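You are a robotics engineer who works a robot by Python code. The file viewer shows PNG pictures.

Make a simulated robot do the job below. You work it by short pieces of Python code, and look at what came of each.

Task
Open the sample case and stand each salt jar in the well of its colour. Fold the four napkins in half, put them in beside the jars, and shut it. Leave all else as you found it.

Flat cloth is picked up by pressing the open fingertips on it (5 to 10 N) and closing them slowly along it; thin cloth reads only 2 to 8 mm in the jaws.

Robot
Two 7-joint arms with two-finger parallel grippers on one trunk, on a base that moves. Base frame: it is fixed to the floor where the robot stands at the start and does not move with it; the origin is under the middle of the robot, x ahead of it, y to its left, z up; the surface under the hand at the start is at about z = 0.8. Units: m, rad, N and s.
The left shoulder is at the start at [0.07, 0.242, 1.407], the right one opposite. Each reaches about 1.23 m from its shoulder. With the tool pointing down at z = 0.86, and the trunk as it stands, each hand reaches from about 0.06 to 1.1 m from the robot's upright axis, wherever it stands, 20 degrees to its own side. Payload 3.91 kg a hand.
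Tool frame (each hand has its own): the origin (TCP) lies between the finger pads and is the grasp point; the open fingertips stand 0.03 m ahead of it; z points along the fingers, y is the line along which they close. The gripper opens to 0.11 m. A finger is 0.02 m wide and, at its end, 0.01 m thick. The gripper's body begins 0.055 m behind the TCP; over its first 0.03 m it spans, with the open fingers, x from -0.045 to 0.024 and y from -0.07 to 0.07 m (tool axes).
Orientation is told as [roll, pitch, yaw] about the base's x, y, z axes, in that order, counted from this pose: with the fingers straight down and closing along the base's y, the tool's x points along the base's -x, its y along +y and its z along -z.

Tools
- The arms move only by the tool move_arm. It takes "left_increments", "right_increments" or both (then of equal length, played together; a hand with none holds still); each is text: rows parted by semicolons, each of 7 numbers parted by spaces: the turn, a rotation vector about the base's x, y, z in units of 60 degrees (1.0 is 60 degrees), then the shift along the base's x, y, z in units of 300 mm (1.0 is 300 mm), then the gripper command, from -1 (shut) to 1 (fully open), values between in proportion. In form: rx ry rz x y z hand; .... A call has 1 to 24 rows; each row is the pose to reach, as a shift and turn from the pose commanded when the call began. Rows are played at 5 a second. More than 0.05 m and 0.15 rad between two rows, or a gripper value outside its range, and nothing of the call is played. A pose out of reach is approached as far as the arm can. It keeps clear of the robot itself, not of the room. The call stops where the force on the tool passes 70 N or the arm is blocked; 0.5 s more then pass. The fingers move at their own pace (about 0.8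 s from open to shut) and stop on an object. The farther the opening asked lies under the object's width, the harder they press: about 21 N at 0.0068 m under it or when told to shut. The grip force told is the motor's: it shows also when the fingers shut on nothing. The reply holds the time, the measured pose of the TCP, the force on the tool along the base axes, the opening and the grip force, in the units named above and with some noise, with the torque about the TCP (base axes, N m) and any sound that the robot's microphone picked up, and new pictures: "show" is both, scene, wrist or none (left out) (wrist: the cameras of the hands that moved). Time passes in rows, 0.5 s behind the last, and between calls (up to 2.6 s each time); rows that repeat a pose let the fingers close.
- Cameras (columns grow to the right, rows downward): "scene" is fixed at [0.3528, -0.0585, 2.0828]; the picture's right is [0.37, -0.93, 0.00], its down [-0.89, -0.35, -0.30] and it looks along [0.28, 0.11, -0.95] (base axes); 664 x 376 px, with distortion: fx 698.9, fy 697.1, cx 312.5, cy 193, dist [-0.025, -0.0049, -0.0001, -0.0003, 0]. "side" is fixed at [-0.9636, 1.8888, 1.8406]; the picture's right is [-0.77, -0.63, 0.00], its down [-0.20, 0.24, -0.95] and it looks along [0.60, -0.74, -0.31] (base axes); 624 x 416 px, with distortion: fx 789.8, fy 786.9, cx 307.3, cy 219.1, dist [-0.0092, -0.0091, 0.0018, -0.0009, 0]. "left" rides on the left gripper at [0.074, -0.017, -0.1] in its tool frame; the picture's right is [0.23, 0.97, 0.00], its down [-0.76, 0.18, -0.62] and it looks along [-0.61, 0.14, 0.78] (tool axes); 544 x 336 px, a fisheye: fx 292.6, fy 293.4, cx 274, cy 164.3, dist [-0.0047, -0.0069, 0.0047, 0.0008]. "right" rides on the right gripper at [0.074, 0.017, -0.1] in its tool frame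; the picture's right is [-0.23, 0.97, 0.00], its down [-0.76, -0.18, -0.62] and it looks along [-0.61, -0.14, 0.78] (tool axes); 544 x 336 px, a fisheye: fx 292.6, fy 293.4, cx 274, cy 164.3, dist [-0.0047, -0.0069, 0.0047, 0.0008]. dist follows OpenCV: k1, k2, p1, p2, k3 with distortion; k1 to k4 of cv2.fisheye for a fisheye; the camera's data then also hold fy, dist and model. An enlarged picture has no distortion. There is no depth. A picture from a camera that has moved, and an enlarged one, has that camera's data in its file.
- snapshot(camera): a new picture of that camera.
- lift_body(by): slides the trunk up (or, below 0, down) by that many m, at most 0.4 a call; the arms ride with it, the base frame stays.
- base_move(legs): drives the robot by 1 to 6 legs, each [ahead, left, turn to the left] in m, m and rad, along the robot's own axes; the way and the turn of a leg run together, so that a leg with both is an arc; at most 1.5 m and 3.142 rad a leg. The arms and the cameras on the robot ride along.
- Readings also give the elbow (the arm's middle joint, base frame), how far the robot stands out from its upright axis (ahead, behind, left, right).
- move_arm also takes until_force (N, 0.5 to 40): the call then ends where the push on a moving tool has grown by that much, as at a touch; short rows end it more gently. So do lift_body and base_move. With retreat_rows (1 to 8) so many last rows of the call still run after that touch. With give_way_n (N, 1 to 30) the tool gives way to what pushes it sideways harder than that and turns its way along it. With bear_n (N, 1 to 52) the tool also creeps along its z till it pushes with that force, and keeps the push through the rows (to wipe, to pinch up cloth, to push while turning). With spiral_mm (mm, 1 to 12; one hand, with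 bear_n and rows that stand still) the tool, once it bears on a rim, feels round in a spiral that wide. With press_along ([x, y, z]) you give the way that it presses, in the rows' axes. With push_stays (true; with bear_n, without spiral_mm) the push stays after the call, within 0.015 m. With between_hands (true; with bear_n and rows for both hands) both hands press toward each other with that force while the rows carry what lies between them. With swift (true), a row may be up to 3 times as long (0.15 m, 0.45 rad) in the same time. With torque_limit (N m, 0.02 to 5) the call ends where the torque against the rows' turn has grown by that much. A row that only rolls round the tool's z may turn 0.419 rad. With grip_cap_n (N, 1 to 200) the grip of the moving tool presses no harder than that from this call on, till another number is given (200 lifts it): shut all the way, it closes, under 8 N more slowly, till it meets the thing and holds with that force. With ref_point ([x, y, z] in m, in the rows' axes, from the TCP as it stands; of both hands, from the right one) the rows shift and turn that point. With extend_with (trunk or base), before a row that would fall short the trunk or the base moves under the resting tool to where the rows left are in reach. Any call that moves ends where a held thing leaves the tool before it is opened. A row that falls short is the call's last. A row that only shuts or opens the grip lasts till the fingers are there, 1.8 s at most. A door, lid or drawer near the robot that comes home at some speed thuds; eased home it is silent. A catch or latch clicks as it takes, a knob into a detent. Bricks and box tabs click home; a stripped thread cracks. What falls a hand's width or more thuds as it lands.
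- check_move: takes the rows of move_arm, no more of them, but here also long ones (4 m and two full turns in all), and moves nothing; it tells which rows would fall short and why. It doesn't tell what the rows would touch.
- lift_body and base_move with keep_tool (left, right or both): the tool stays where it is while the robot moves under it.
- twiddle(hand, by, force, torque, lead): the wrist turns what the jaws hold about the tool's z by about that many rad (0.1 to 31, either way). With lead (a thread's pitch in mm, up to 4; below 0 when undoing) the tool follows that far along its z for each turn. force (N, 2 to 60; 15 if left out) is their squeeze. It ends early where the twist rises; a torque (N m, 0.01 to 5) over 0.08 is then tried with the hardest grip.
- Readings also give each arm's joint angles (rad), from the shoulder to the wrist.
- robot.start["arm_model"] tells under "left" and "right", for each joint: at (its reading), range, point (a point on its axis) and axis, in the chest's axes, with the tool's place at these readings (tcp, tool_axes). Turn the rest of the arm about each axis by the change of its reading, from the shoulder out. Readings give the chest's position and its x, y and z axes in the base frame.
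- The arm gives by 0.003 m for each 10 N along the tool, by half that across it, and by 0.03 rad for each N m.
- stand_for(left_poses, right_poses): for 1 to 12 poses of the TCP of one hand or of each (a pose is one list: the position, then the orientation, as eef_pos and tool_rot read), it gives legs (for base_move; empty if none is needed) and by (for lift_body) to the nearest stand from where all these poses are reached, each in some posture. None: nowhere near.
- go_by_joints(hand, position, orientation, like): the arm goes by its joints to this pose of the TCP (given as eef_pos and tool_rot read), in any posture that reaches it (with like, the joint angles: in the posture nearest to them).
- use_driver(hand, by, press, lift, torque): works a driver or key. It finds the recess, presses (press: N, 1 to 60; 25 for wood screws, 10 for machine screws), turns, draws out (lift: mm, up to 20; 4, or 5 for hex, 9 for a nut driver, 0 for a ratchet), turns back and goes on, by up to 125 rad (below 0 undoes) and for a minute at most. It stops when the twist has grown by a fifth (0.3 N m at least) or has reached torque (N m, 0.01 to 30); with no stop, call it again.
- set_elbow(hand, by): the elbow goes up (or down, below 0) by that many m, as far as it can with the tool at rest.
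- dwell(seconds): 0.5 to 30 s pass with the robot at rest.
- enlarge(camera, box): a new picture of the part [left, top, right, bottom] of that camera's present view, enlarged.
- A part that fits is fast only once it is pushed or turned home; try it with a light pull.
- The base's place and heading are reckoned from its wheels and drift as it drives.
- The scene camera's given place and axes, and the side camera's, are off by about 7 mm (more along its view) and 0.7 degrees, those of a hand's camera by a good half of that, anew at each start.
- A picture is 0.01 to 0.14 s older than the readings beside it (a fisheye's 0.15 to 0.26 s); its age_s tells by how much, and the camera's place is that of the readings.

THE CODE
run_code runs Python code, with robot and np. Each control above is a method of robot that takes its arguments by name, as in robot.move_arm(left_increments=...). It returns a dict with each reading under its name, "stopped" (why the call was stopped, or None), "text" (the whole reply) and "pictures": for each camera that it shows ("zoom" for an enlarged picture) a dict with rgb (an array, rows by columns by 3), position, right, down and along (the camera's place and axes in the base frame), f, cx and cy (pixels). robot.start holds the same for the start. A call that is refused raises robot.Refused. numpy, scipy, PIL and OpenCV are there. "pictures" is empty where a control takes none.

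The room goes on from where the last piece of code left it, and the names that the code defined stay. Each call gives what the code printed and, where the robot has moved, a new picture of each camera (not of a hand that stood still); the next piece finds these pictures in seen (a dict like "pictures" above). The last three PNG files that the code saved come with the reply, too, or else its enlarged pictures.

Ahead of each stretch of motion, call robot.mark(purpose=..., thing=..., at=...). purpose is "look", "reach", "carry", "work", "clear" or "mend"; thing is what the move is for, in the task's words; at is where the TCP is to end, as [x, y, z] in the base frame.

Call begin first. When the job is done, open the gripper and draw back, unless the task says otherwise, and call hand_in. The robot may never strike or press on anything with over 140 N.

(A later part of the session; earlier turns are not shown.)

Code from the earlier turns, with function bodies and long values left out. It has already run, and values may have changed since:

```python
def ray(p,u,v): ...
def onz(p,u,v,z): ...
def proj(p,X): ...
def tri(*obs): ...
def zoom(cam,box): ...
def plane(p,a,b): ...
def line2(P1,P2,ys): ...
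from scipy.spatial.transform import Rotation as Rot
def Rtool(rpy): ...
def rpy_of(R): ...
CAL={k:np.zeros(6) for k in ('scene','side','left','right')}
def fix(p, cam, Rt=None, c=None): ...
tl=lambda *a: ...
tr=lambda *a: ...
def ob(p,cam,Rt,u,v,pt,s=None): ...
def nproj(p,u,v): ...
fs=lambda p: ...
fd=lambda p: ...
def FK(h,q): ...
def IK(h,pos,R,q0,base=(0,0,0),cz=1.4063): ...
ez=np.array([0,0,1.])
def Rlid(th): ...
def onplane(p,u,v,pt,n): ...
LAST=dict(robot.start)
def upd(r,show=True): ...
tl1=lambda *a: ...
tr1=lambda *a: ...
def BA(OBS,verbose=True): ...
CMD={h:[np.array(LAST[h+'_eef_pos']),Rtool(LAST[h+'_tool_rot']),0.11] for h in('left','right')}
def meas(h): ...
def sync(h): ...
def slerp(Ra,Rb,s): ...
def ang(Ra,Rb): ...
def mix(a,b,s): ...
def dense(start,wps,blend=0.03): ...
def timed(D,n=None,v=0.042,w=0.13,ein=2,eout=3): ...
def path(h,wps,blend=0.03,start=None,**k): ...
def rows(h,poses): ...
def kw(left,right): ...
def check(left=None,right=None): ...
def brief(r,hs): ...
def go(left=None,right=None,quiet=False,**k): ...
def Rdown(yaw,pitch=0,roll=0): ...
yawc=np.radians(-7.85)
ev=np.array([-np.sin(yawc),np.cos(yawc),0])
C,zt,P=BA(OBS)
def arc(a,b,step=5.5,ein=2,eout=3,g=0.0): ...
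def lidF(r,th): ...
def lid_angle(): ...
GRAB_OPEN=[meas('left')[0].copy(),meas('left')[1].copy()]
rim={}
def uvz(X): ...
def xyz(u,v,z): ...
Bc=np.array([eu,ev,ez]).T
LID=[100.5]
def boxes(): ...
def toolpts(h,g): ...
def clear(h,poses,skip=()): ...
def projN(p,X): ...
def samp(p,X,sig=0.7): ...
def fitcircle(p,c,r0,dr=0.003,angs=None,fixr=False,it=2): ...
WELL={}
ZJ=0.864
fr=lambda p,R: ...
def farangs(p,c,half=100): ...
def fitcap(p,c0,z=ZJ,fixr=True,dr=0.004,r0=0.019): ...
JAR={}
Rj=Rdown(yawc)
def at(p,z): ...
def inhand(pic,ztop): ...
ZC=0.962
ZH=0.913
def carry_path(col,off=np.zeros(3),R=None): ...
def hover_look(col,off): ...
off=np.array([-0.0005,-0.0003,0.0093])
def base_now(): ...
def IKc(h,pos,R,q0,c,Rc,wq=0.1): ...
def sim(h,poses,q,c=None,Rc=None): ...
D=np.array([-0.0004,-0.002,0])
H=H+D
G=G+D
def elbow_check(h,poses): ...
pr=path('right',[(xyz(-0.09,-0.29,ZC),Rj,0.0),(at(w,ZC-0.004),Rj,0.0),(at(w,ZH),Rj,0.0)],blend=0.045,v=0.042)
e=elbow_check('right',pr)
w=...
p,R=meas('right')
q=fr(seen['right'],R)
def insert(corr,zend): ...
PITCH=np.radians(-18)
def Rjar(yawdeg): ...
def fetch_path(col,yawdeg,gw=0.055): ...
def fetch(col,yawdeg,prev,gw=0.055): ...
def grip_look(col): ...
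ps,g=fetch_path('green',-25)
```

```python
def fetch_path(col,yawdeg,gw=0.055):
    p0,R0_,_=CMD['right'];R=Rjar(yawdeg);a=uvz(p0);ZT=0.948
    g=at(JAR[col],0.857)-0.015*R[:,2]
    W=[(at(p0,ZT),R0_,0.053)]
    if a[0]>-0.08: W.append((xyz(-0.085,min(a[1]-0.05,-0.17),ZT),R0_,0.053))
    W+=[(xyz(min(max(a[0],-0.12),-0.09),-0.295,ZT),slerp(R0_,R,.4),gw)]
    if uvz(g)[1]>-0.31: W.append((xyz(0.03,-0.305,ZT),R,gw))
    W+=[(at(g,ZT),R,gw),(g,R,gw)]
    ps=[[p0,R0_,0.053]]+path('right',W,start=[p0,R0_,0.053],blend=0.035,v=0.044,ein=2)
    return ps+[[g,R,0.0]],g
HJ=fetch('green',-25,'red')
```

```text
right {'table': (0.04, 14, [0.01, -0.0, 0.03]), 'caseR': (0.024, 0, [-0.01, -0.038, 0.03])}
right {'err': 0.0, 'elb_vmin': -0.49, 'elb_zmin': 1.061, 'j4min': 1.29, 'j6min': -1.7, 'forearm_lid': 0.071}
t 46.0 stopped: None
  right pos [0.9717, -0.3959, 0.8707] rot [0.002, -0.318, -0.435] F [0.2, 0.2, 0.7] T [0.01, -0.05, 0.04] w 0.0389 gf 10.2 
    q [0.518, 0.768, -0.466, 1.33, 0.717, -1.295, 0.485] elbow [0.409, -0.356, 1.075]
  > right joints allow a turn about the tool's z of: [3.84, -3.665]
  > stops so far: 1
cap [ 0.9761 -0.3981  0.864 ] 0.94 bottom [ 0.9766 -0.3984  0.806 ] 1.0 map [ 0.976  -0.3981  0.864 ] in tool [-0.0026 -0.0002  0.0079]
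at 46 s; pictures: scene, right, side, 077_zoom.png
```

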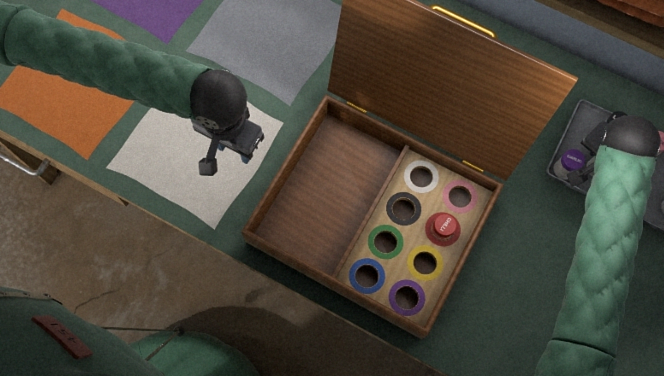

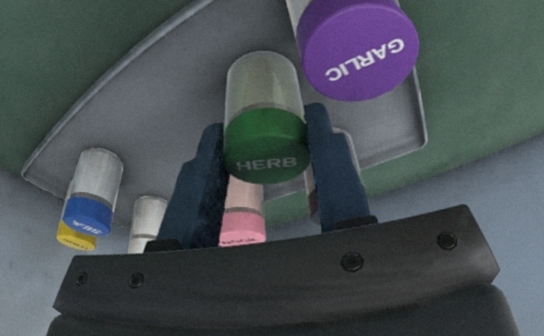

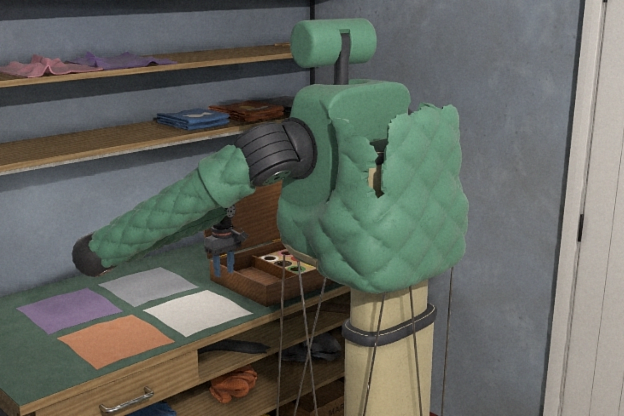

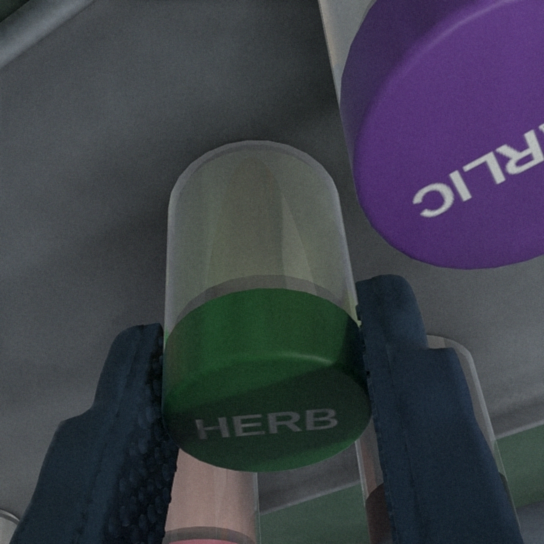

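```python
p,R=meas('right');q=fr(seen['right'],R)
print('white bottom',fitcircle(q,at(JAR['white'],0.806),0.019,0.007,angs=farangs(q,JAR['white'],70)+180,fixr=True,it=3),JAR['white'])
print('blue',fitcap(q,JAR['blue'],r0=0.0197),JAR['blue'])
def carry_path(HJ):
    col=HJ['col'];p0,R0_,_=CMD['right']
    R=Rot.from_euler('z',yawc-rpy_of(HJ['R'])[2]).as_matrix()@HJ['R']
    t=at(WELL[col],0.847)-R@HJ['bot'];a=uvz(p0);b=uvz(t);ZC=0.962
    W=[(at(p0,ZC),R0_,0.0)]
    if a[1]>-0.31: W.append((xyz(0.03,-0.305,ZC),R0_,0.0))
    W.append((xyz(-0.085 if b[0]>-0.1 else -0.095,-0.29,ZC),slerp(R0_,R,.7),0.0))
    if b[0]>-0.07: W.append((xyz(-0.085,min(b[1]-0.04,-0.17),ZC),R,0.0))
    W+=[(at(t,ZC-0.002),R,0.0),(t,R,0.0)]
    return path('right',W,blend=0.035,v=0.044),t
def hover_look(HJ):
    col=HJ['col'];p,R=meas('right');full=robot.snapshot(camera='right')['pictures']['right'];pic=zoom('right',[150,0,390,170]);q=fr(pic,R)
    jb=p+R@HJ['bot']
    w,_,ql=fitcircle(q,WELL[col],0.0324,0.003,angs=farangs(q,p,95)+180,fixr=True,it=3)
    b,_,qb=fitcircle(q,jb,0.019,0.003,angs=farangs(q,p,60)+180,fixr=True,it=3)
    cp=p+R@HJ['cap'];c,_,qc=fitcircle(q,cp,0.0197,0.003,angs=farangs(q,p,70),fixr=True,it=3)
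    print('ring-map',(w-WELL[col])[:2]*1000,ql,'| bottom seen-model',(b-jb)[:2]*1000,qb,'| cap seen-model',(c-cp)[:2]*1000,qc,'| map-jar',(WELL[col]-jb)[:2]*1000)
    wb=(w+WELL[col])/2 if ql>0.7 and np.linalg.norm(w-WELL[col])<0.003 else WELL[col]
    jbb=(b+jb)/2 if qb>0.7 else jb
    ok=np.linalg.norm(c-cp)<0.002 and np.linalg.norm(wb-jbb-[0,0,wb[2]-jbb[2]])<0.005
    return (wb-jbb)[:2],ok,p[2]-(jb[2]-0.810)
def place(HJ):
    ps,t=carry_path(HJ);clear('right',ps);e=elbow_check('right',ps)
    assert e['elb_vmin']>-0.515 and e['err']<0.001 and e['forearm_lid']>0.015 and len(ps)<=24,len(ps)
    robot.mark(purpose='carry',thing=HJ['col']+' salt jar',at=(t-0.037*ez).tolist())
    r=go(right=ps);assert not r['stopped']
    corr,ok,zf=hover_look(HJ);print('corr mm',corr*1000,ok,'floor at',zf)
    assert ok
    r=insert(corr,zf-0.005);dz=r['right_eef_pos'][2]-zf;print('over floor',round(dz,4))
    return abs(dz)<0.004
ok=place(HJ)
```

```text
white bottom (array([ 1.0244, -0.5817,  0.806 ]), 0.019, 0.4) [ 1.0266 -0.586   0.864 ]
blue (array([ 0.9481, -0.548 ,  0.864 ]), 0.0197, 0.38) [ 0.9484 -0.5512  0.864 ]
right {}
right {'err': 0.0, 'elb_vmin': -0.493, 'elb_zmin': 1.042, 'j4min': 1.31, 'j6min': -1.57, 'forearm_lid': 0.07}
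t 50.1 stopped: None
  right pos [0.6791, -0.0651, 0.912] rot [0.002, -0.323, -0.136] F [-0.1, -0.2, -1.1] T [0.03, -0.02, 0.05] w 0.0389 gf 10.6 
    q [0.056, 0.876, -0.548, 2.279, 0.51, -1.508, 0.874] elbow [0.23, -0.375, 1.049]
  > right joints allow a turn about the tool's z of: [3.142, -4.363]
  > stops so far: 1
ring-map [ 1.4398 -1.5105] 1.0 | bottom seen-model [ 0.1175 -0.3459] 0.87 | cap seen-model [ 0.0137 -0.1918] 0.91 | map-jar [0.3866 0.1912]
corr mm [ 1.0478 -0.391 ] True floor at 0.8746746937003552
t 52.6 stopped: stopped in row 9 (right hand): the force on the tool changed by as much as was asked; the commanded pose now lies on the row's line, as far along as the tool got
  right pos [0.6808, -0.0657, 0.8746] rot [0.002, -0.323, -0.138] F [0.0, -0.2, -1.1] T [0.03, -0.02, 0.04] w 0.0389 gf 11.0 
    q [0.04, 0.864, -0.579, 2.224, 0.471, -1.447, 0.867] elbow [0.224, -0.369, 1.042]
  > right joints allow a turn about the tool's z of: [2.967, -4.363]
  > stops so far: 1
  > stopped in row 9 (right hand): the force on the tool changed by as much as was asked; the commanded pose now lies on the row's line, as far along as the tool got
over floor -0.0001
at 53 s; pictures: scene, right, side, 081_zoom.png
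```

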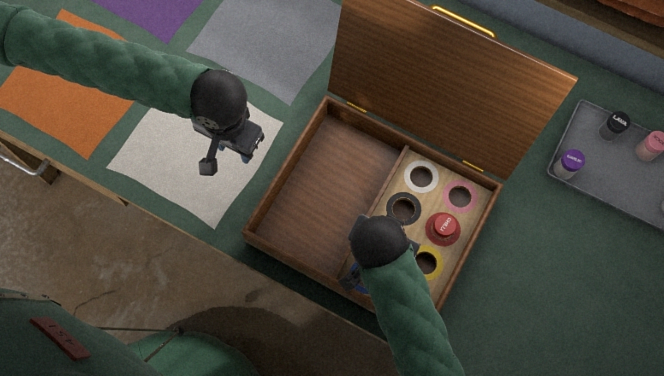

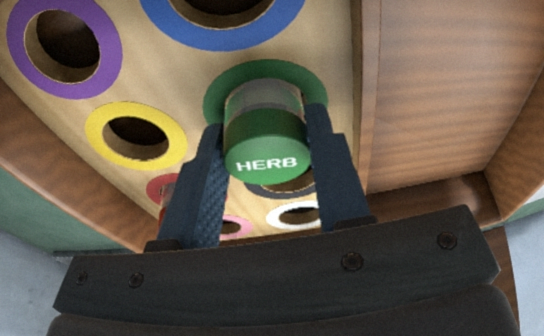

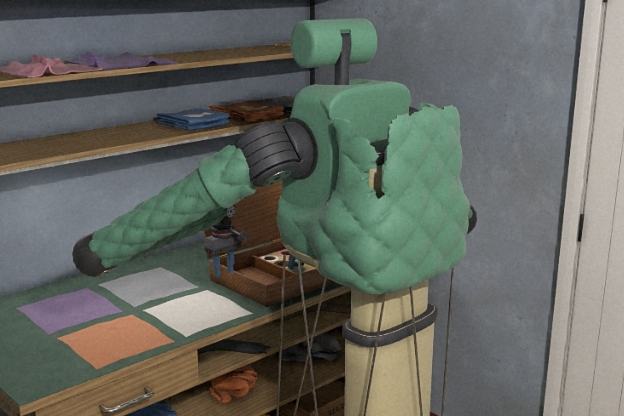

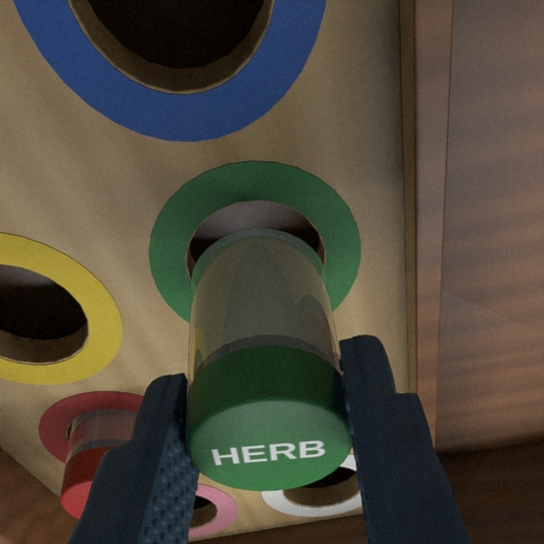

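```python
PITCH=np.radians(-8)
HJ=fetch('purple',-8,'green')
ps,t=carry_path(HJ);check(right=ps)
ok=place(HJ)
```

```text
right {'lid': (0.037, 11, [0.024, 0.07, -0.085]), 'table': (0.041, 16, [0.01, -0.0, 0.03]), 'caseR': (0.042, 3, [0.01, -0.027, 0.03])}
right {'err': 0.0, 'elb_vmin': -0.503, 'elb_zmin': 1.037, 'j4min': 1.34, 'j6min': -1.54, 'forearm_lid': 0.042}
t 58.4 stopped: None
  right pos [0.9487, -0.3379, 0.871] rot [0.002, -0.134, -0.138] F [0.3, -0.2, 0.4] T [0.07, -0.02, 0.02] w 0.0393 gf 11.9 
    q [0.546, 0.78, -0.545, 1.381, 0.864, -1.449, 0.253] elbow [0.415, -0.36, 1.083]
  > right joints allow a turn about the tool's z of: [4.014, -3.316]
  > stops so far: 1
cap [ 0.9503 -0.3386  0.864 ] 0.97 bottom [ 0.9506 -0.3385  0.806 ] 0.97 map [ 0.951  -0.3387  0.864 ] in tool [-0.0007 -0.0004  0.0072]
0 16 every row is in reach
right {'lid': (0.034, 2, [0.024, 0.07, -0.085]), 'caseR': (0.041, 15, [0.01, -0.011, 0.03]), 'caseF': (0.029, 15, [0.01, -0.011, 0.03])}
right {'err': 0.0, 'elb_vmin': -0.5, 'elb_zmin': 1.084, 'j4min': 1.36, 'j6min': -1.55, 'forearm_lid': 0.042}
t 62.0 stopped: None
  right pos [0.5996, -0.1339, 0.912] rot [0.0, -0.134, -0.138] F [0.2, -0.1, -0.8] T [0.01, 0.03, 0.02] w 0.0393 gf 12.3 
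    q [-0.093, 1.098, -0.447, 2.323, 0.752, -1.45, 0.881] elbow [0.179, -0.44, 1.144]
  > right joints allow a turn about the tool's z of: [3.316, -4.014]
  > stops so far: 1
ring-map [ 1.5806 -0.4251] 0.31 | bottom seen-model [0.2127 0.2217] 0.97 | cap seen-model [-0.0666 -0.023 ] 0.77 | map-jar [0.6664 0.0367]
corr mm [ 0.56   -0.0742] True floor at 0.8749990145195315
t 64.5 stopped: stopped in row 9 (right hand): the force on the tool changed by as much as was asked; the commanded pose now lies on the row's line, as far along as the tool got
  right pos [0.6004, -0.1341, 0.8749] rot [0.002, -0.134, -0.138] F [0.3, -0.3, -0.6] T [0.04, 0.01, 0.02] w 0.0393 gf 13.0 
    q [-0.106, 1.065, -0.48, 2.269, 0.703, -1.41, 0.859] elbow [0.175, -0.43, 1.128]
  > right joints allow a turn about the tool's z of: [3.316, -4.014]
  > stops so far: 1
  > stopped in row 9 (right hand): the force on the tool changed by as much as was asked; the commanded pose now lies on the row's line, as far along as the tool got
over floor -0.0001
at 64 s; pictures: scene, right, side, 085_zoom.png, 089_zoom.png
```

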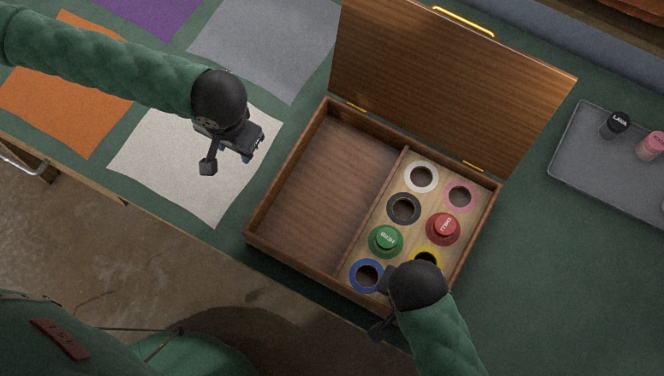

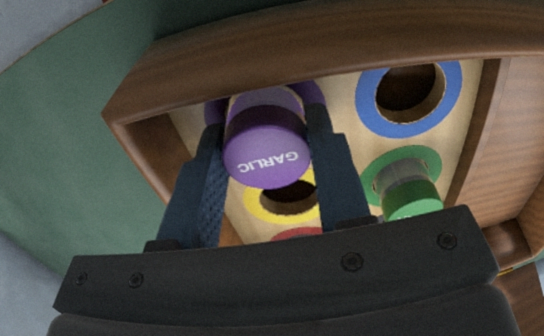

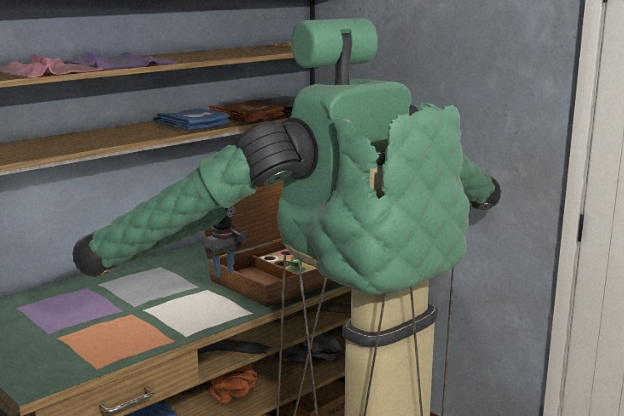

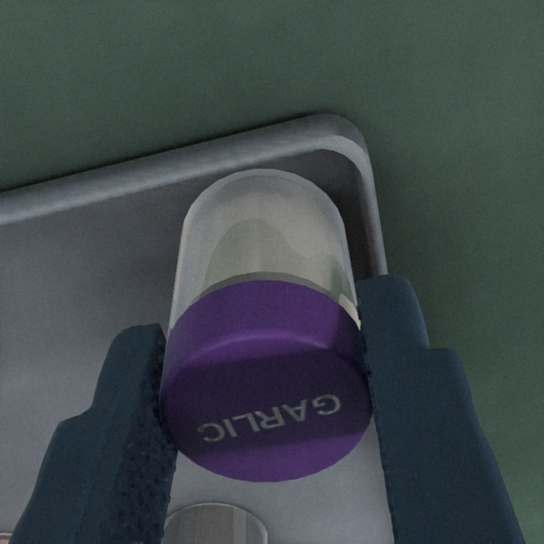

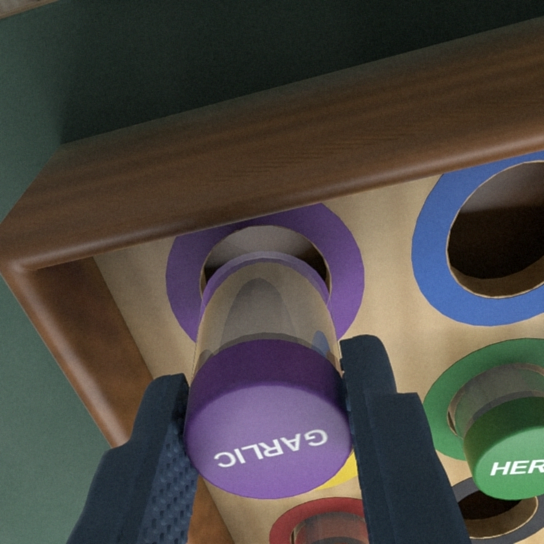

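```python
PITCH=np.radians(-10)
ps,g=fetch_path('blue',-38);clear('right',ps[2:]);e=elbow_check('right',ps);print(uvz(LAST['right_elbow']))
o=sim('right',ps,LAST['right_joint angles']);print(np.array([np.r_[uvz(p[0]),uvz(x[2])] for p,x in zip(ps,o)]).round(3))
```

```text
right {'table': (0.04, 16, [0.01, -0.028, 0.03]), 'caseR': (0.022, 0, [0.01, -0.038, 0.03]), 'caseF': (0.033, 0, [0.01, -0.038, 0.03])}
right {'err': 0.0, 'elb_vmin': -0.501, 'elb_zmin': 1.118, 'j4min': 0.95, 'j6min': -1.48, 'forearm_lid': 0.143}
[-0.6476 -0.4745  1.128 ]
[[-0.267 -0.123  0.875 -0.646 -0.473  1.119]
 [-0.267 -0.123  0.889 -0.644 -0.476  1.125]
 [-0.266 -0.124  0.922 -0.638 -0.484  1.139]
 [-0.247 -0.146  0.948 -0.631 -0.494  1.159]
 [-0.22  -0.178  0.948 -0.627 -0.499  1.168]
 [-0.192 -0.211  0.948 -0.623 -0.501  1.174]
 [-0.164 -0.243  0.948 -0.616 -0.501  1.175]
 [-0.137 -0.275  0.948 -0.607 -0.5    1.173]
 [-0.106 -0.305  0.948 -0.594 -0.494  1.166]
 [-0.073 -0.331  0.948 -0.574 -0.485  1.154]
 [-0.039 -0.357  0.948 -0.551 -0.474  1.144]
 [-0.005 -0.383  0.948 -0.526 -0.462  1.136]
 [ 0.029 -0.408  0.948 -0.497 -0.449  1.131]
 [ 0.063 -0.434  0.948 -0.466 -0.435  1.129]
 [ 0.097 -0.46   0.948 -0.432 -0.418  1.131]
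 [ 0.128 -0.484  0.936 -0.396 -0.398  1.135]
 [ 0.133 -0.488  0.902 -0.388 -0.386  1.127]
 [ 0.133 -0.488  0.88  -0.385 -0.379  1.12 ]
 [ 0.133 -0.488  0.872 -0.384 -0.377  1.118]
 [ 0.133 -0.488  0.872 -0.384 -0.377  1.118]]
at 64 s; pictures: none, as the robot has not moved
```

```python
print('door frame at',uvz(onplane(fd(seen['side']),570,200,xyz(0,-0.637,1),ev)))
robot.mark(purpose='clear',thing='purple salt jar',at=LAST['right_eef_pos'])
r=upd(robot.set_elbow(hand='right',by=-0.10),False);brief(r,['right']);sync('right')
HJ=fetch('blue',-38,'purple')
```

```text
door frame at [-0.8668 -0.637   1.1169]
t 65.8 stopped: None
  right pos [0.6004, -0.1335, 0.8754] rot [0.0, -0.134, -0.138] F [0.2, -0.2, -0.7] T [0.03, 0.03, 0.01] w 0.0393 gf 12.4 
    q [-0.262, 0.792, -0.19, 2.267, 0.604, -1.599, 0.613] elbow [0.117, -0.338, 1.026]
  > stops so far: 1
right {'table': (0.04, 16, [0.01, -0.028, 0.03]), 'caseR': (0.023, 0, [0.01, -0.038, 0.03]), 'caseF': (0.034, 0, [0.01, -0.038, 0.03])}
right {'err': 0.0, 'elb_vmin': -0.42, 'elb_zmin': 1.02, 'j4min': 0.94, 'j6min': -1.71, 'forearm_lid': 0.142}
t 71.7 stopped: None
  right pos [0.9467, -0.5498, 0.8705] rot [-0.002, -0.169, -0.656] F [0.1, -0.6, 1.6] T [0.05, -0.02, 0.0] w 0.0389 gf 12.8 
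    q [0.597, 0.707, -0.22, 1.002, 0.648, -1.426, 0.332] elbow [0.447, -0.342, 1.084]
  > right joints allow a turn about the tool's z of: [3.316, -3.491]
  > stops so far: 1
cap [ 0.9482 -0.5512  0.864 ] 0.89 bottom [ 0.9486 -0.5515  0.806 ] 1.0 map [ 0.9484 -0.5512  0.864 ] in tool [-0.001  -0.0002  0.0068]
at 72 s; pictures: scene, right, side, 094_zoom.png
```

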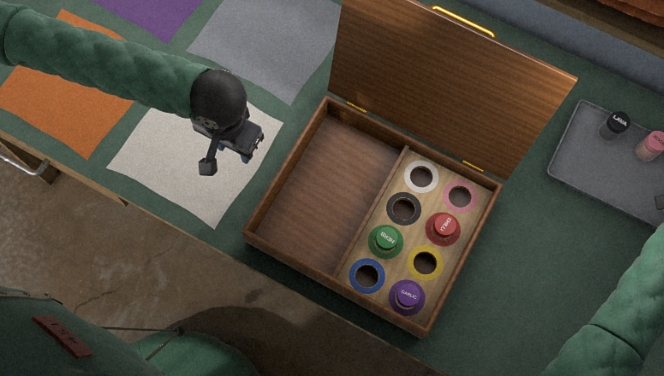

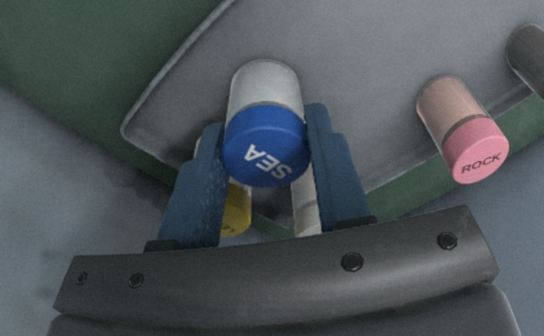

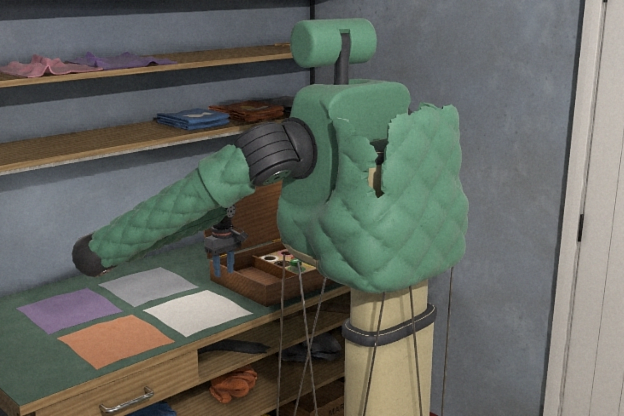

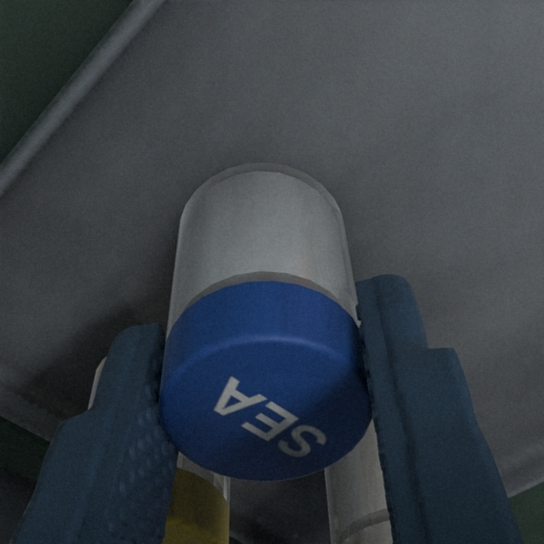

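```python
ps,t=carry_path(HJ);check(right=ps)
ok=place(HJ)
Jw=zoom('side',[285,195,345,235])
```

```text
0 19 every row is in reach
right {'caseF': (0.03, 18, [0.01, 0.011, 0.03])}
right {'err': 0.0, 'elb_vmin': -0.418, 'elb_zmin': 0.987, 'j4min': 0.98, 'j6min': -1.81, 'forearm_lid': 0.132}
t 75.8 stopped: None
  right pos [0.6116, -0.0551, 0.9107] rot [0.002, -0.166, -0.14] F [0.1, -0.3, -0.7] T [0.04, 0.01, 0.02] w 0.0389 gf 12.6 
    q [-0.14, 0.723, -0.335, 2.351, 0.52, -1.723, 0.726] elbow [0.162, -0.312, 0.993]
  > right joints allow a turn about the tool's z of: [2.443, -4.189]
  > stops so far: 1
ring-map [ 2.1528 -0.0341] 0.52 | bottom seen-model [-0.0281 -0.2933] 0.93 | cap seen-model [-0.3847 -0.1225] 0.8 | map-jar [-0.0826 -0.1285]
corr mm [-0.0685  0.0181] True floor at 0.8745062754105073
t 78.3 stopped: stopped in row 9 (right hand): the force on the tool changed by as much as was asked; the commanded pose now lies on the row's line, as far along as the tool got
  right pos [0.6113, -0.0556, 0.8745] rot [0.002, -0.166, -0.14] F [0.1, -0.3, -0.8] T [0.05, 0.01, 0.02] w 0.0389 gf 12.5 
    q [-0.166, 0.714, -0.358, 2.299, 0.48, -1.653, 0.71] elbow [0.151, -0.306, 0.99]
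  > right joints allow a turn about the tool's z of: [2.269, -4.363]
  > stops so far: 1
  > stopped in row 9 (right hand): the force on the tool changed by as much as was asked; the commanded pose now lies on the row's line, as far along as the tool got
over floor -0.0
at 78 s; pictures: scene, right, side, 099_zoom.png, 101_zoom.png
```

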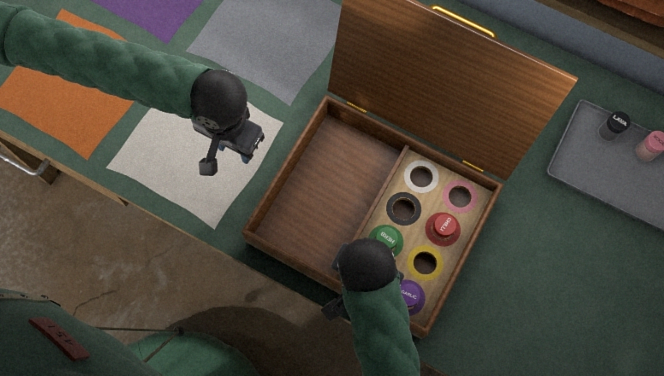

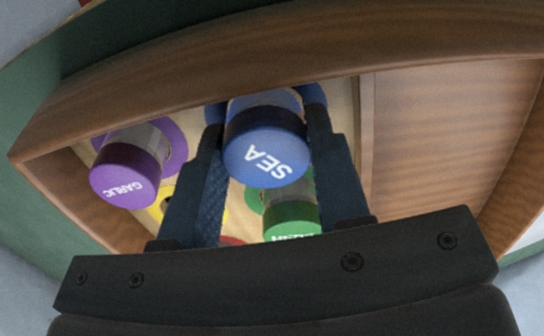

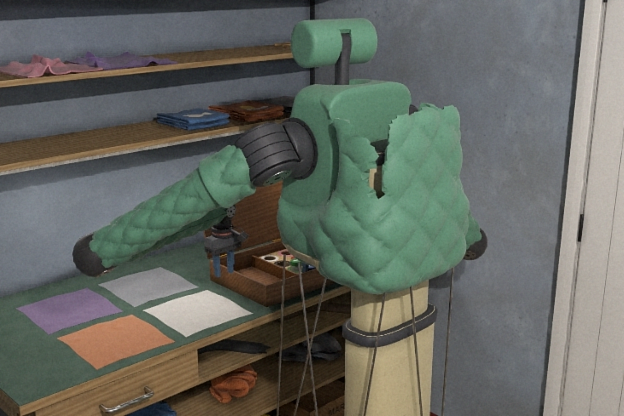

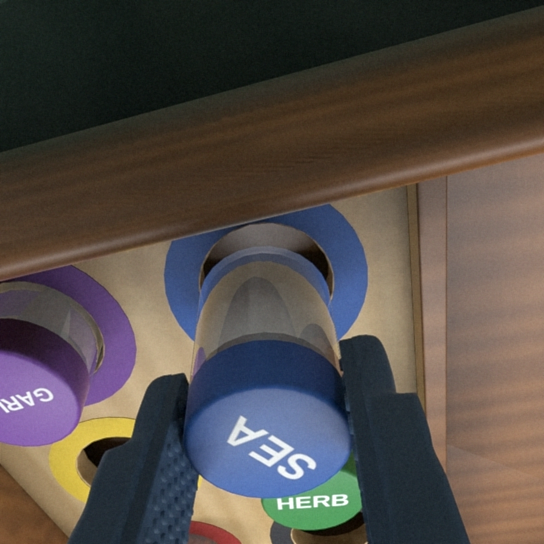

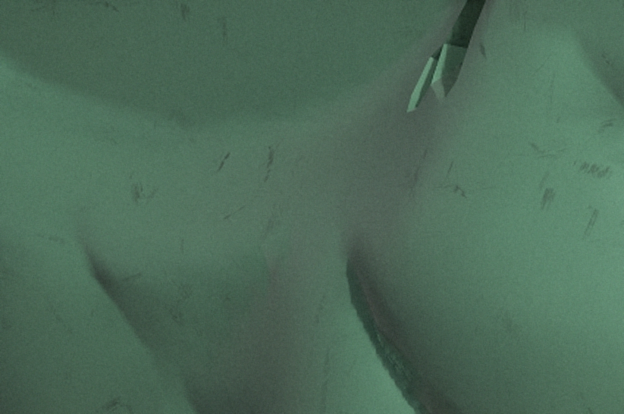

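```python
_boxes=boxes
def boxes():
    B=_boxes();B['rwall']=(xyz(0,-0.735,1.2),Bc,np.array([2,.1,1]));return B
JAR['yellow']=np.array([0.9577,-0.6087,ZJ])
PITCH=np.radians(-18)
ps,g=fetch_path('yellow',-30);check(right=ps[:24])
HJ=fetch('yellow',-30,'blue')
p,R=meas('right');Yfull=robot.snapshot(camera='right')['pictures']['right'];q=fr(Yfull,R)
print('white cap',fitcap(q,JAR['white'],r0=0.0197,dr=0.006),'bottom',fitcircle(q,at(JAR['white'],0.806),0.019,0.006,angs=farangs(q,JAR['white'],70)+180,fixr=True,it=3))
```

```text
0 23 every row is in reach
right {'table': (0.04, 20, [0.01, -0.0, 0.03]), 'caseR': (0.042, 5, [0.01, 0.038, 0.03]), 'caseF': (0.034, 0, [0.01, -0.038, 0.03]), 'rwall': (0.018, 20, [-0.045, -0.07, -0.055])}
right {'err': 0.0, 'elb_vmin': -0.426, 'elb_zmin': 0.986, 'j4min': 0.84, 'j6min': -1.77, 'forearm_lid': 0.16}
t 84.6 stopped: None
  right pos [0.9541, -0.6066, 0.8706] rot [0.0, -0.312, -0.518] F [0.0, 0.1, 0.1] T [0.01, -0.02, 0.03] w 0.0393 gf 7.0 
    q [0.614, 0.731, -0.202, 0.913, 0.674, -1.239, 0.113] elbow [0.447, -0.352, 1.096]
  > right joints allow a turn about the tool's z of: [3.665, -3.316]
  > stops so far: 1
cap [ 0.9581 -0.6085  0.864 ] 0.71 bottom [ 0.96   -0.6109  0.806 ] 0.9 map [ 0.9577 -0.6087  0.864 ] in tool [-0.0022  0.0004  0.0076]
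white cap (array([ 1.0241, -0.5865,  0.864 ]), 0.0197, 0.58) bottom (array([ 1.0276, -0.5877,  0.806 ]), 0.019, 0.57)
at 85 s; pictures: scene, right, side, 105_zoom.png
```

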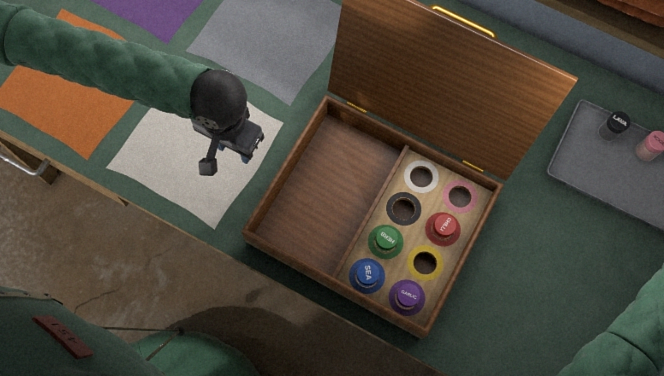

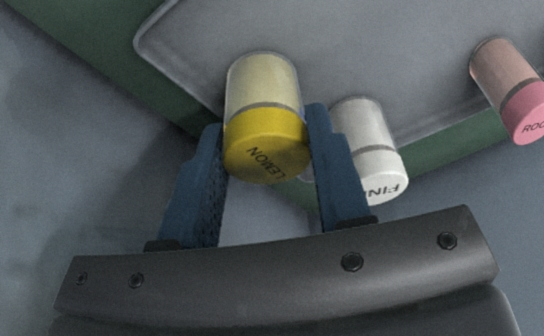

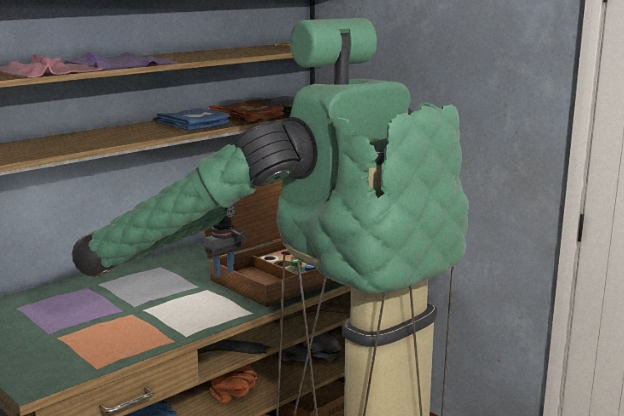

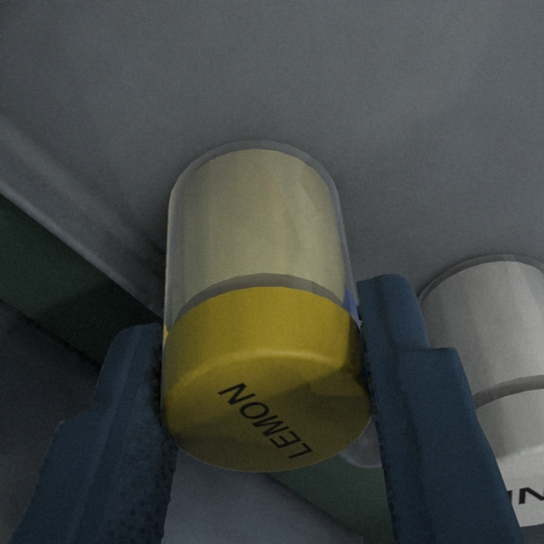

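```python
JAR['white']=np.array([1.0252,-0.5865,ZJ])
def hover_look(HJ):
    col=HJ['col'];p,R=meas('right');pic=zoom('right',[150,0,390,190]);q=fr(pic,R)
    jb=p+R@HJ['bot']
    w,_,ql=fitcircle(q,WELL[col],0.0324,0.003,angs=farangs(q,p,95)+180,fixr=True,it=3)
    b,_,qb=fitcircle(q,jb,0.019,0.002,angs=farangs(q,p,60)+180,fixr=True,it=3)
    cp=p+R@HJ['cap'];c,_,qc=fitcircle(q,cp,0.0197,0.003,angs=farangs(q,p,70),fixr=True,it=3)
    print('ring-map',(w-WELL[col])[:2]*1000,ql,'| bottom seen-model',(b-jb)[:2]*1000,qb,'| cap seen-model',(c-cp)[:2]*1000,qc,'| map-jar',(WELL[col]-jb)[:2]*1000)
    wb=(w+WELL[col])/2 if ql>0.7 and np.linalg.norm(w-WELL[col])<0.003 else WELL[col]+np.array([0.0006,-0.0004,0])
    jbb=(b+jb)/2 if qb>0.7 and np.linalg.norm(b-jb)<0.0013 else jb
    ok=np.linalg.norm(c-cp)<0.002 and np.linalg.norm((wb-jbb)[:2])<0.005
    return (wb-jbb)[:2],ok,p[2]-(jb[2]-0.810)
ok=place(HJ)
```

```text
right {'caseR': (0.04, 17, [0.01, -0.011, 0.03]), 'rwall': (0.018, 1, [-0.045, -0.07, -0.055])}
right {'err': 0.0, 'elb_vmin': -0.424, 'elb_zmin': 1.009, 'j4min': 0.89, 'j6min': -1.6, 'forearm_lid': 0.154}
t 88.7 stopped: None
  right pos [0.6682, -0.1443, 0.9115] rot [-0.004, -0.312, -0.133] F [-0.1, -0.3, -0.7] T [0.04, -0.01, 0.04] w 0.0389 gf 12.4 
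    q [-0.162, 0.789, -0.197, 2.25, 0.546, -1.52, 0.604] elbow [0.155, -0.341, 1.02]
  > right joints allow a turn about the tool's z of: [2.618, -4.189]
  > stops so far: 1
ring-map [ 1.0518 -0.7364] 0.88 | bottom seen-model [ 0.2847 -0.8551] 0.9 | cap seen-model [-0.117  -0.9413] 0.89 | map-jar [ 0.6596 -0.2115]
corr mm [ 1.0432 -0.1521] True floor at 0.8746009403847317
t 91.1 stopped: stopped in row 9 (right hand): the force on the tool changed by as much as was asked; the commanded pose now lies on the row's line, as far along as the tool got
  right pos [0.6703, -0.1449, 0.8745] rot [-0.004, -0.312, -0.134] F [0.0, -0.1, -0.5] T [0.03, -0.03, 0.04] w 0.0389 gf 12.8 
    q [-0.176, 0.77, -0.223, 2.196, 0.51, -1.459, 0.586] elbow [0.149, -0.332, 1.013]
  > right joints allow a turn about the tool's z of: [2.618, -4.189]
  > stops so far: 1
  > stopped in row 9 (right hand): the force on the tool changed by as much as was asked; the commanded pose now lies on the row's line, as far along as the tool got
over floor -0.0001
at 91 s; pictures: scene, right, side, 109_zoom.png
```

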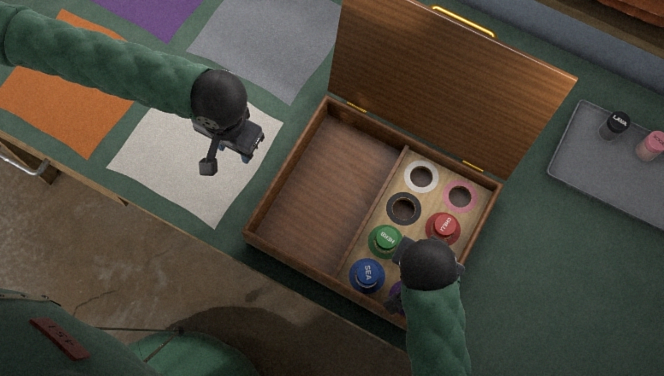

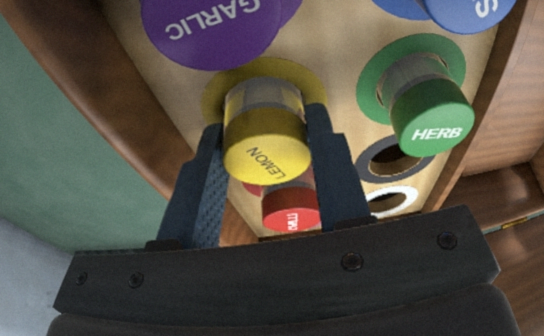

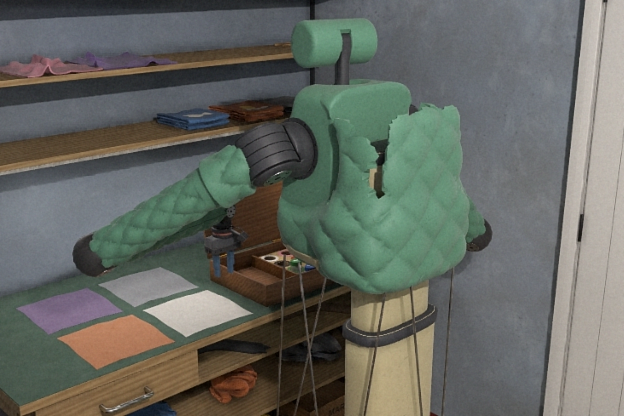

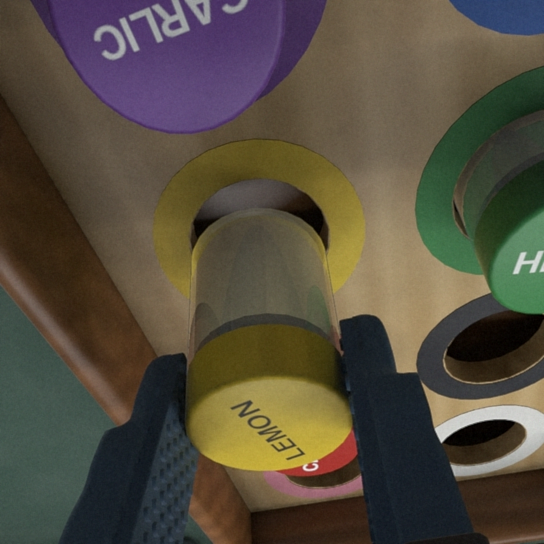

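```python
PITCH=np.radians(-20)
ps,g=fetch_path('white',-30);check(right=ps[:24])
HJ=fetch('white',-30,'yellow')
```

```text
0 21 every row is in reach
right {'table': (0.039, 17, [0.01, -0.028, 0.03]), 'caseR': (0.02, 0, [0.01, -0.038, 0.03])}
right {'err': 0.0, 'elb_vmin': -0.429, 'elb_zmin': 1.008, 'j4min': 0.66, 'j6min': -1.56, 'forearm_lid': 0.147}
t 97.2 stopped: None
  right pos [1.021, -0.5842, 0.8704] rot [0.003, -0.351, -0.524] F [-0.3, -0.9, 1.3] T [0.02, -0.01, 0.03] w 0.0393 gf 12.2 
    q [0.754, 0.651, -0.264, 0.75, 0.616, -1.161, 0.108] elbow [0.511, -0.324, 1.114]
  > right joints allow a turn about the tool's z of: [3.142, -3.142]
  > stops so far: 1
cap [ 1.0256 -0.5871  0.864 ] 0.97 bottom [ 1.0277 -0.589   0.806 ] 0.93 map [ 1.0252 -0.5865  0.864 ] in tool [-0.0029 -0.0003  0.0079]
at 97 s; pictures: scene, right, side, 114_zoom.png
```

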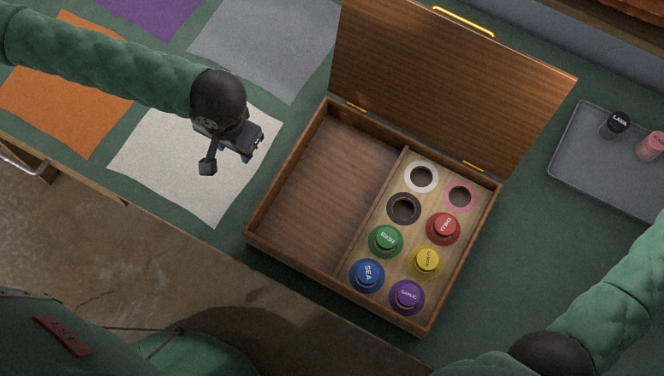

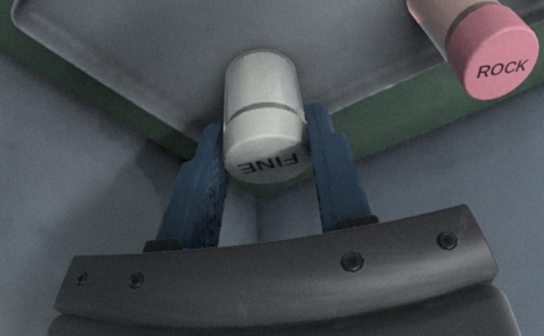

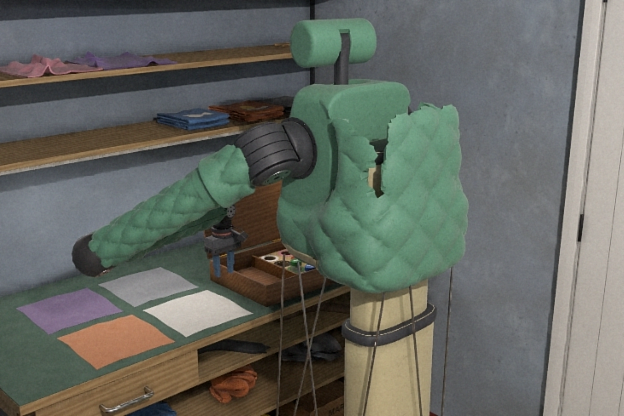

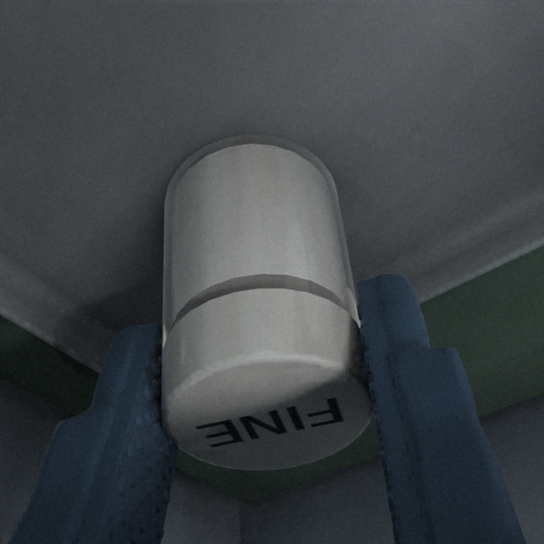

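```python
ps,t=carry_path(HJ);check(right=ps);clear('right',ps)
ok=place(HJ)
```

```text
0 19 every row is in reach
right {'lid': (0.035, 18, [-0.01, -0.011, 0.03]), 'caseB': (0.025, 18, [-0.01, -0.011, 0.03])}
right {'lid': (0.035, 18, [-0.01, -0.011, 0.03]), 'caseB': (0.025, 18, [-0.01, -0.011, 0.03])}
right {'err': 0.0, 'elb_vmin': -0.422, 'elb_zmin': 0.967, 'j4min': 0.72, 'j6min': -1.65, 'forearm_lid': 0.1}
t 101.5 stopped: None
  right pos [0.8217, -0.0847, 0.9116] rot [0.003, -0.349, -0.138] F [0.2, -0.1, -0.7] T [0.02, 0.02, 0.04] w 0.0393 gf 12.6 
    q [0.197, 0.621, -0.414, 2.018, 0.476, -1.581, 0.597] elbow [0.311, -0.283, 0.974]
  > right joints allow a turn about the tool's z of: [2.443, -4.189]
  > stops so far: 1
ring-map [ 1.8094 -0.2776] 0.92 | bottom seen-model [-0.0259 -0.0539] 0.93 | cap seen-model [-0.6036  0.2138] 0.97 | map-jar [ 0.3855 -0.7794]
corr mm [ 1.3031 -0.8913] True floor at 0.8744107524881375
t 104.0 stopped: stopped in row 9 (right hand): the force on the tool changed by as much as was asked; the commanded pose now lies on the row's line, as far along as the tool got
  right pos [0.8234, -0.0857, 0.8743] rot [0.003, -0.349, -0.138] F [0.3, 0.0, -0.1] T [0.03, -0.02, 0.04] w 0.0393 gf 12.5 
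    q [0.175, 0.611, -0.428, 1.965, 0.449, -1.515, 0.585] elbow [0.302, -0.277, 0.968]
  > right joints allow a turn about the tool's z of: [2.443, -4.189]
  > stops so far: 1
  > stopped in row 9 (right hand): the force on the tool changed by as much as was asked; the commanded pose now lies on the row's line, as far along as the tool got
over floor -0.0001
at 104 s; pictures: scene, right, side, 118_zoom.png
```

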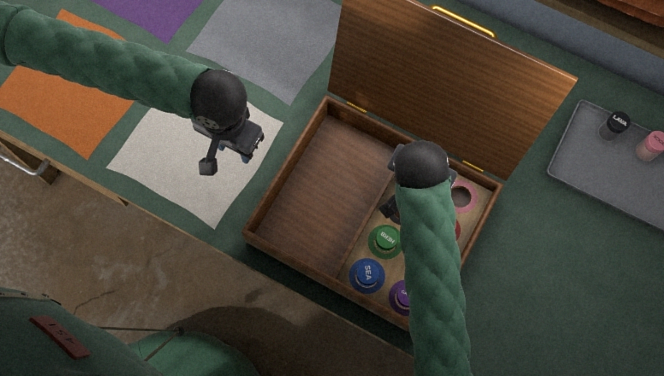

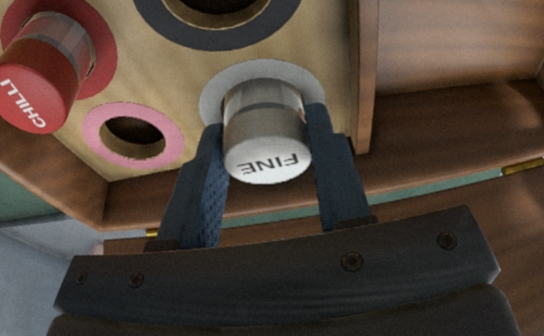

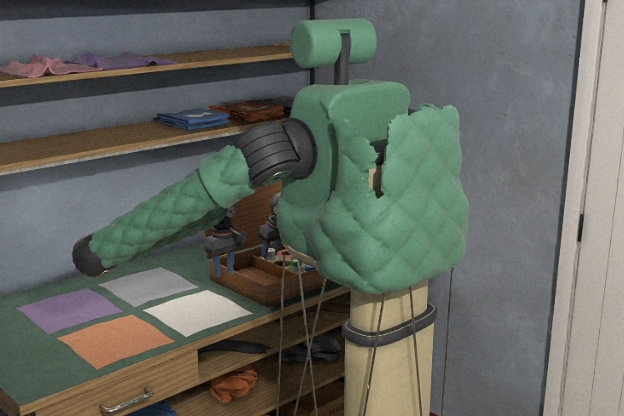

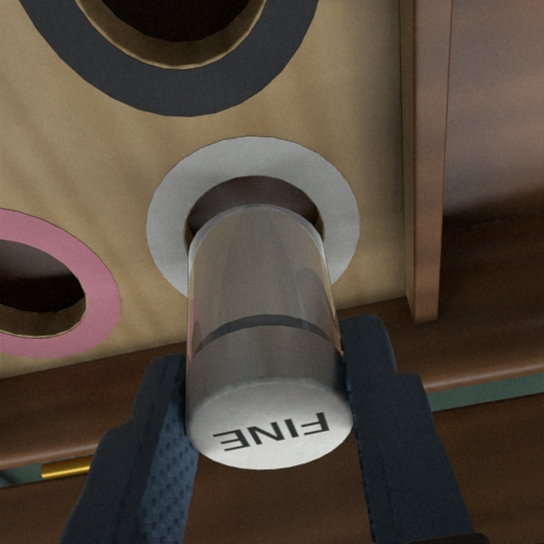

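```python
PITCH=np.radians(-15)
ps,g=fetch_path('pink',-12);check(right=ps[:24])
HJ=fetch('pink',-12,'white')
assert 0.037<LAST['right_grip_width']<0.041 and np.linalg.norm(HJ['cap'][:2]-[-0.002,0])<0.002
ok=place(HJ)
```

```text
0 21 every row is in reach
right {'lid': (0.035, 0, [-0.01, -0.038, 0.03]), 'table': (0.04, 18, [0.01, -0.0, 0.03]), 'caseR': (0.042, 3, [0.01, -0.027, 0.03]), 'caseB': (0.03, 0, [-0.01, -0.038, 0.03])}
right {'err': 0.0, 'elb_vmin': -0.429, 'elb_zmin': 0.966, 'j4min': 0.84, 'j6min': -1.62, 'forearm_lid': 0.092}
t 109.9 stopped: None
  right pos [1.0396, -0.4764, 0.8712] rot [0.0, -0.264, -0.209] F [0.4, -0.4, 1.4] T [-0.03, -0.08, 0.03] w 0.0389 gf 12.6 
    q [0.717, 0.635, -0.36, 0.915, 0.717, -1.292, -0.047] elbow [0.505, -0.314, 1.096]
  > right joints allow a turn about the tool's z of: [3.665, -2.967]
  > stops so far: 1
cap [ 1.0437 -0.4777  0.864 ] 0.83 bottom [ 1.0439 -0.4777  0.806 ] 0.97 map [ 1.0437 -0.477   0.864 ] in tool [-0.0022 -0.0004  0.0081]
right {'lid': (0.036, 16, [-0.01, -0.0, 0.03]), 'caseR': (0.04, 16, [0.01, -0.011, 0.03]), 'caseB': (0.026, 16, [-0.01, 0.011, 0.03])}
right {'err': 0.0, 'elb_vmin': -0.433, 'elb_zmin': 1.0, 'j4min': 0.88, 'j6min': -1.65, 'forearm_lid': 0.085}
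t 113.8 stopped: None
  right pos [0.8113, -0.1651, 0.9116] rot [0.0, -0.269, -0.136] F [0.1, -0.2, -0.8] T [0.03, 0.01, 0.03] w 0.0389 gf 12.5 
    q [0.182, 0.724, -0.342, 1.967, 0.627, -1.576, 0.527] elbow [0.293, -0.328, 1.007]
  > right joints allow a turn about the tool's z of: [2.967, -4.014]
  > stops so far: 1
ring-map [ 1.7973 -0.711 ] 0.79 | bottom seen-model [0.0992 0.0709] 1.0 | cap seen-model [-0.0066  0.0399] 0.91 | map-jar [0.1269 0.3872]
corr mm [ 0.976  -0.0038] True floor at 0.8751778801881408
t 116.3 stopped: stopped in row 9 (right hand): the force on the tool changed by as much as was asked; the commanded pose now lies on the row's line, as far along as the tool got
  right pos [0.8129, -0.1649, 0.8751] rot [0.002, -0.269, -0.136] F [0.3, -0.2, 0.2] T [0.03, -0.01, 0.04] w 0.0389 gf 12.7 
    q [0.162, 0.709, -0.361, 1.92, 0.597, -1.517, 0.515] elbow [0.287, -0.32, 0.999]
  > right joints allow a turn about the tool's z of: [2.967, -4.014]
  > stops so far: 1
  > stopped in row 9 (right hand): the force on the tool changed by as much as was asked; the commanded pose now lies on the row's line, as far along as the tool got
over floor -0.0001
at 116 s; pictures: scene, right, side, 123_zoom.png, 125_zoom.png
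```

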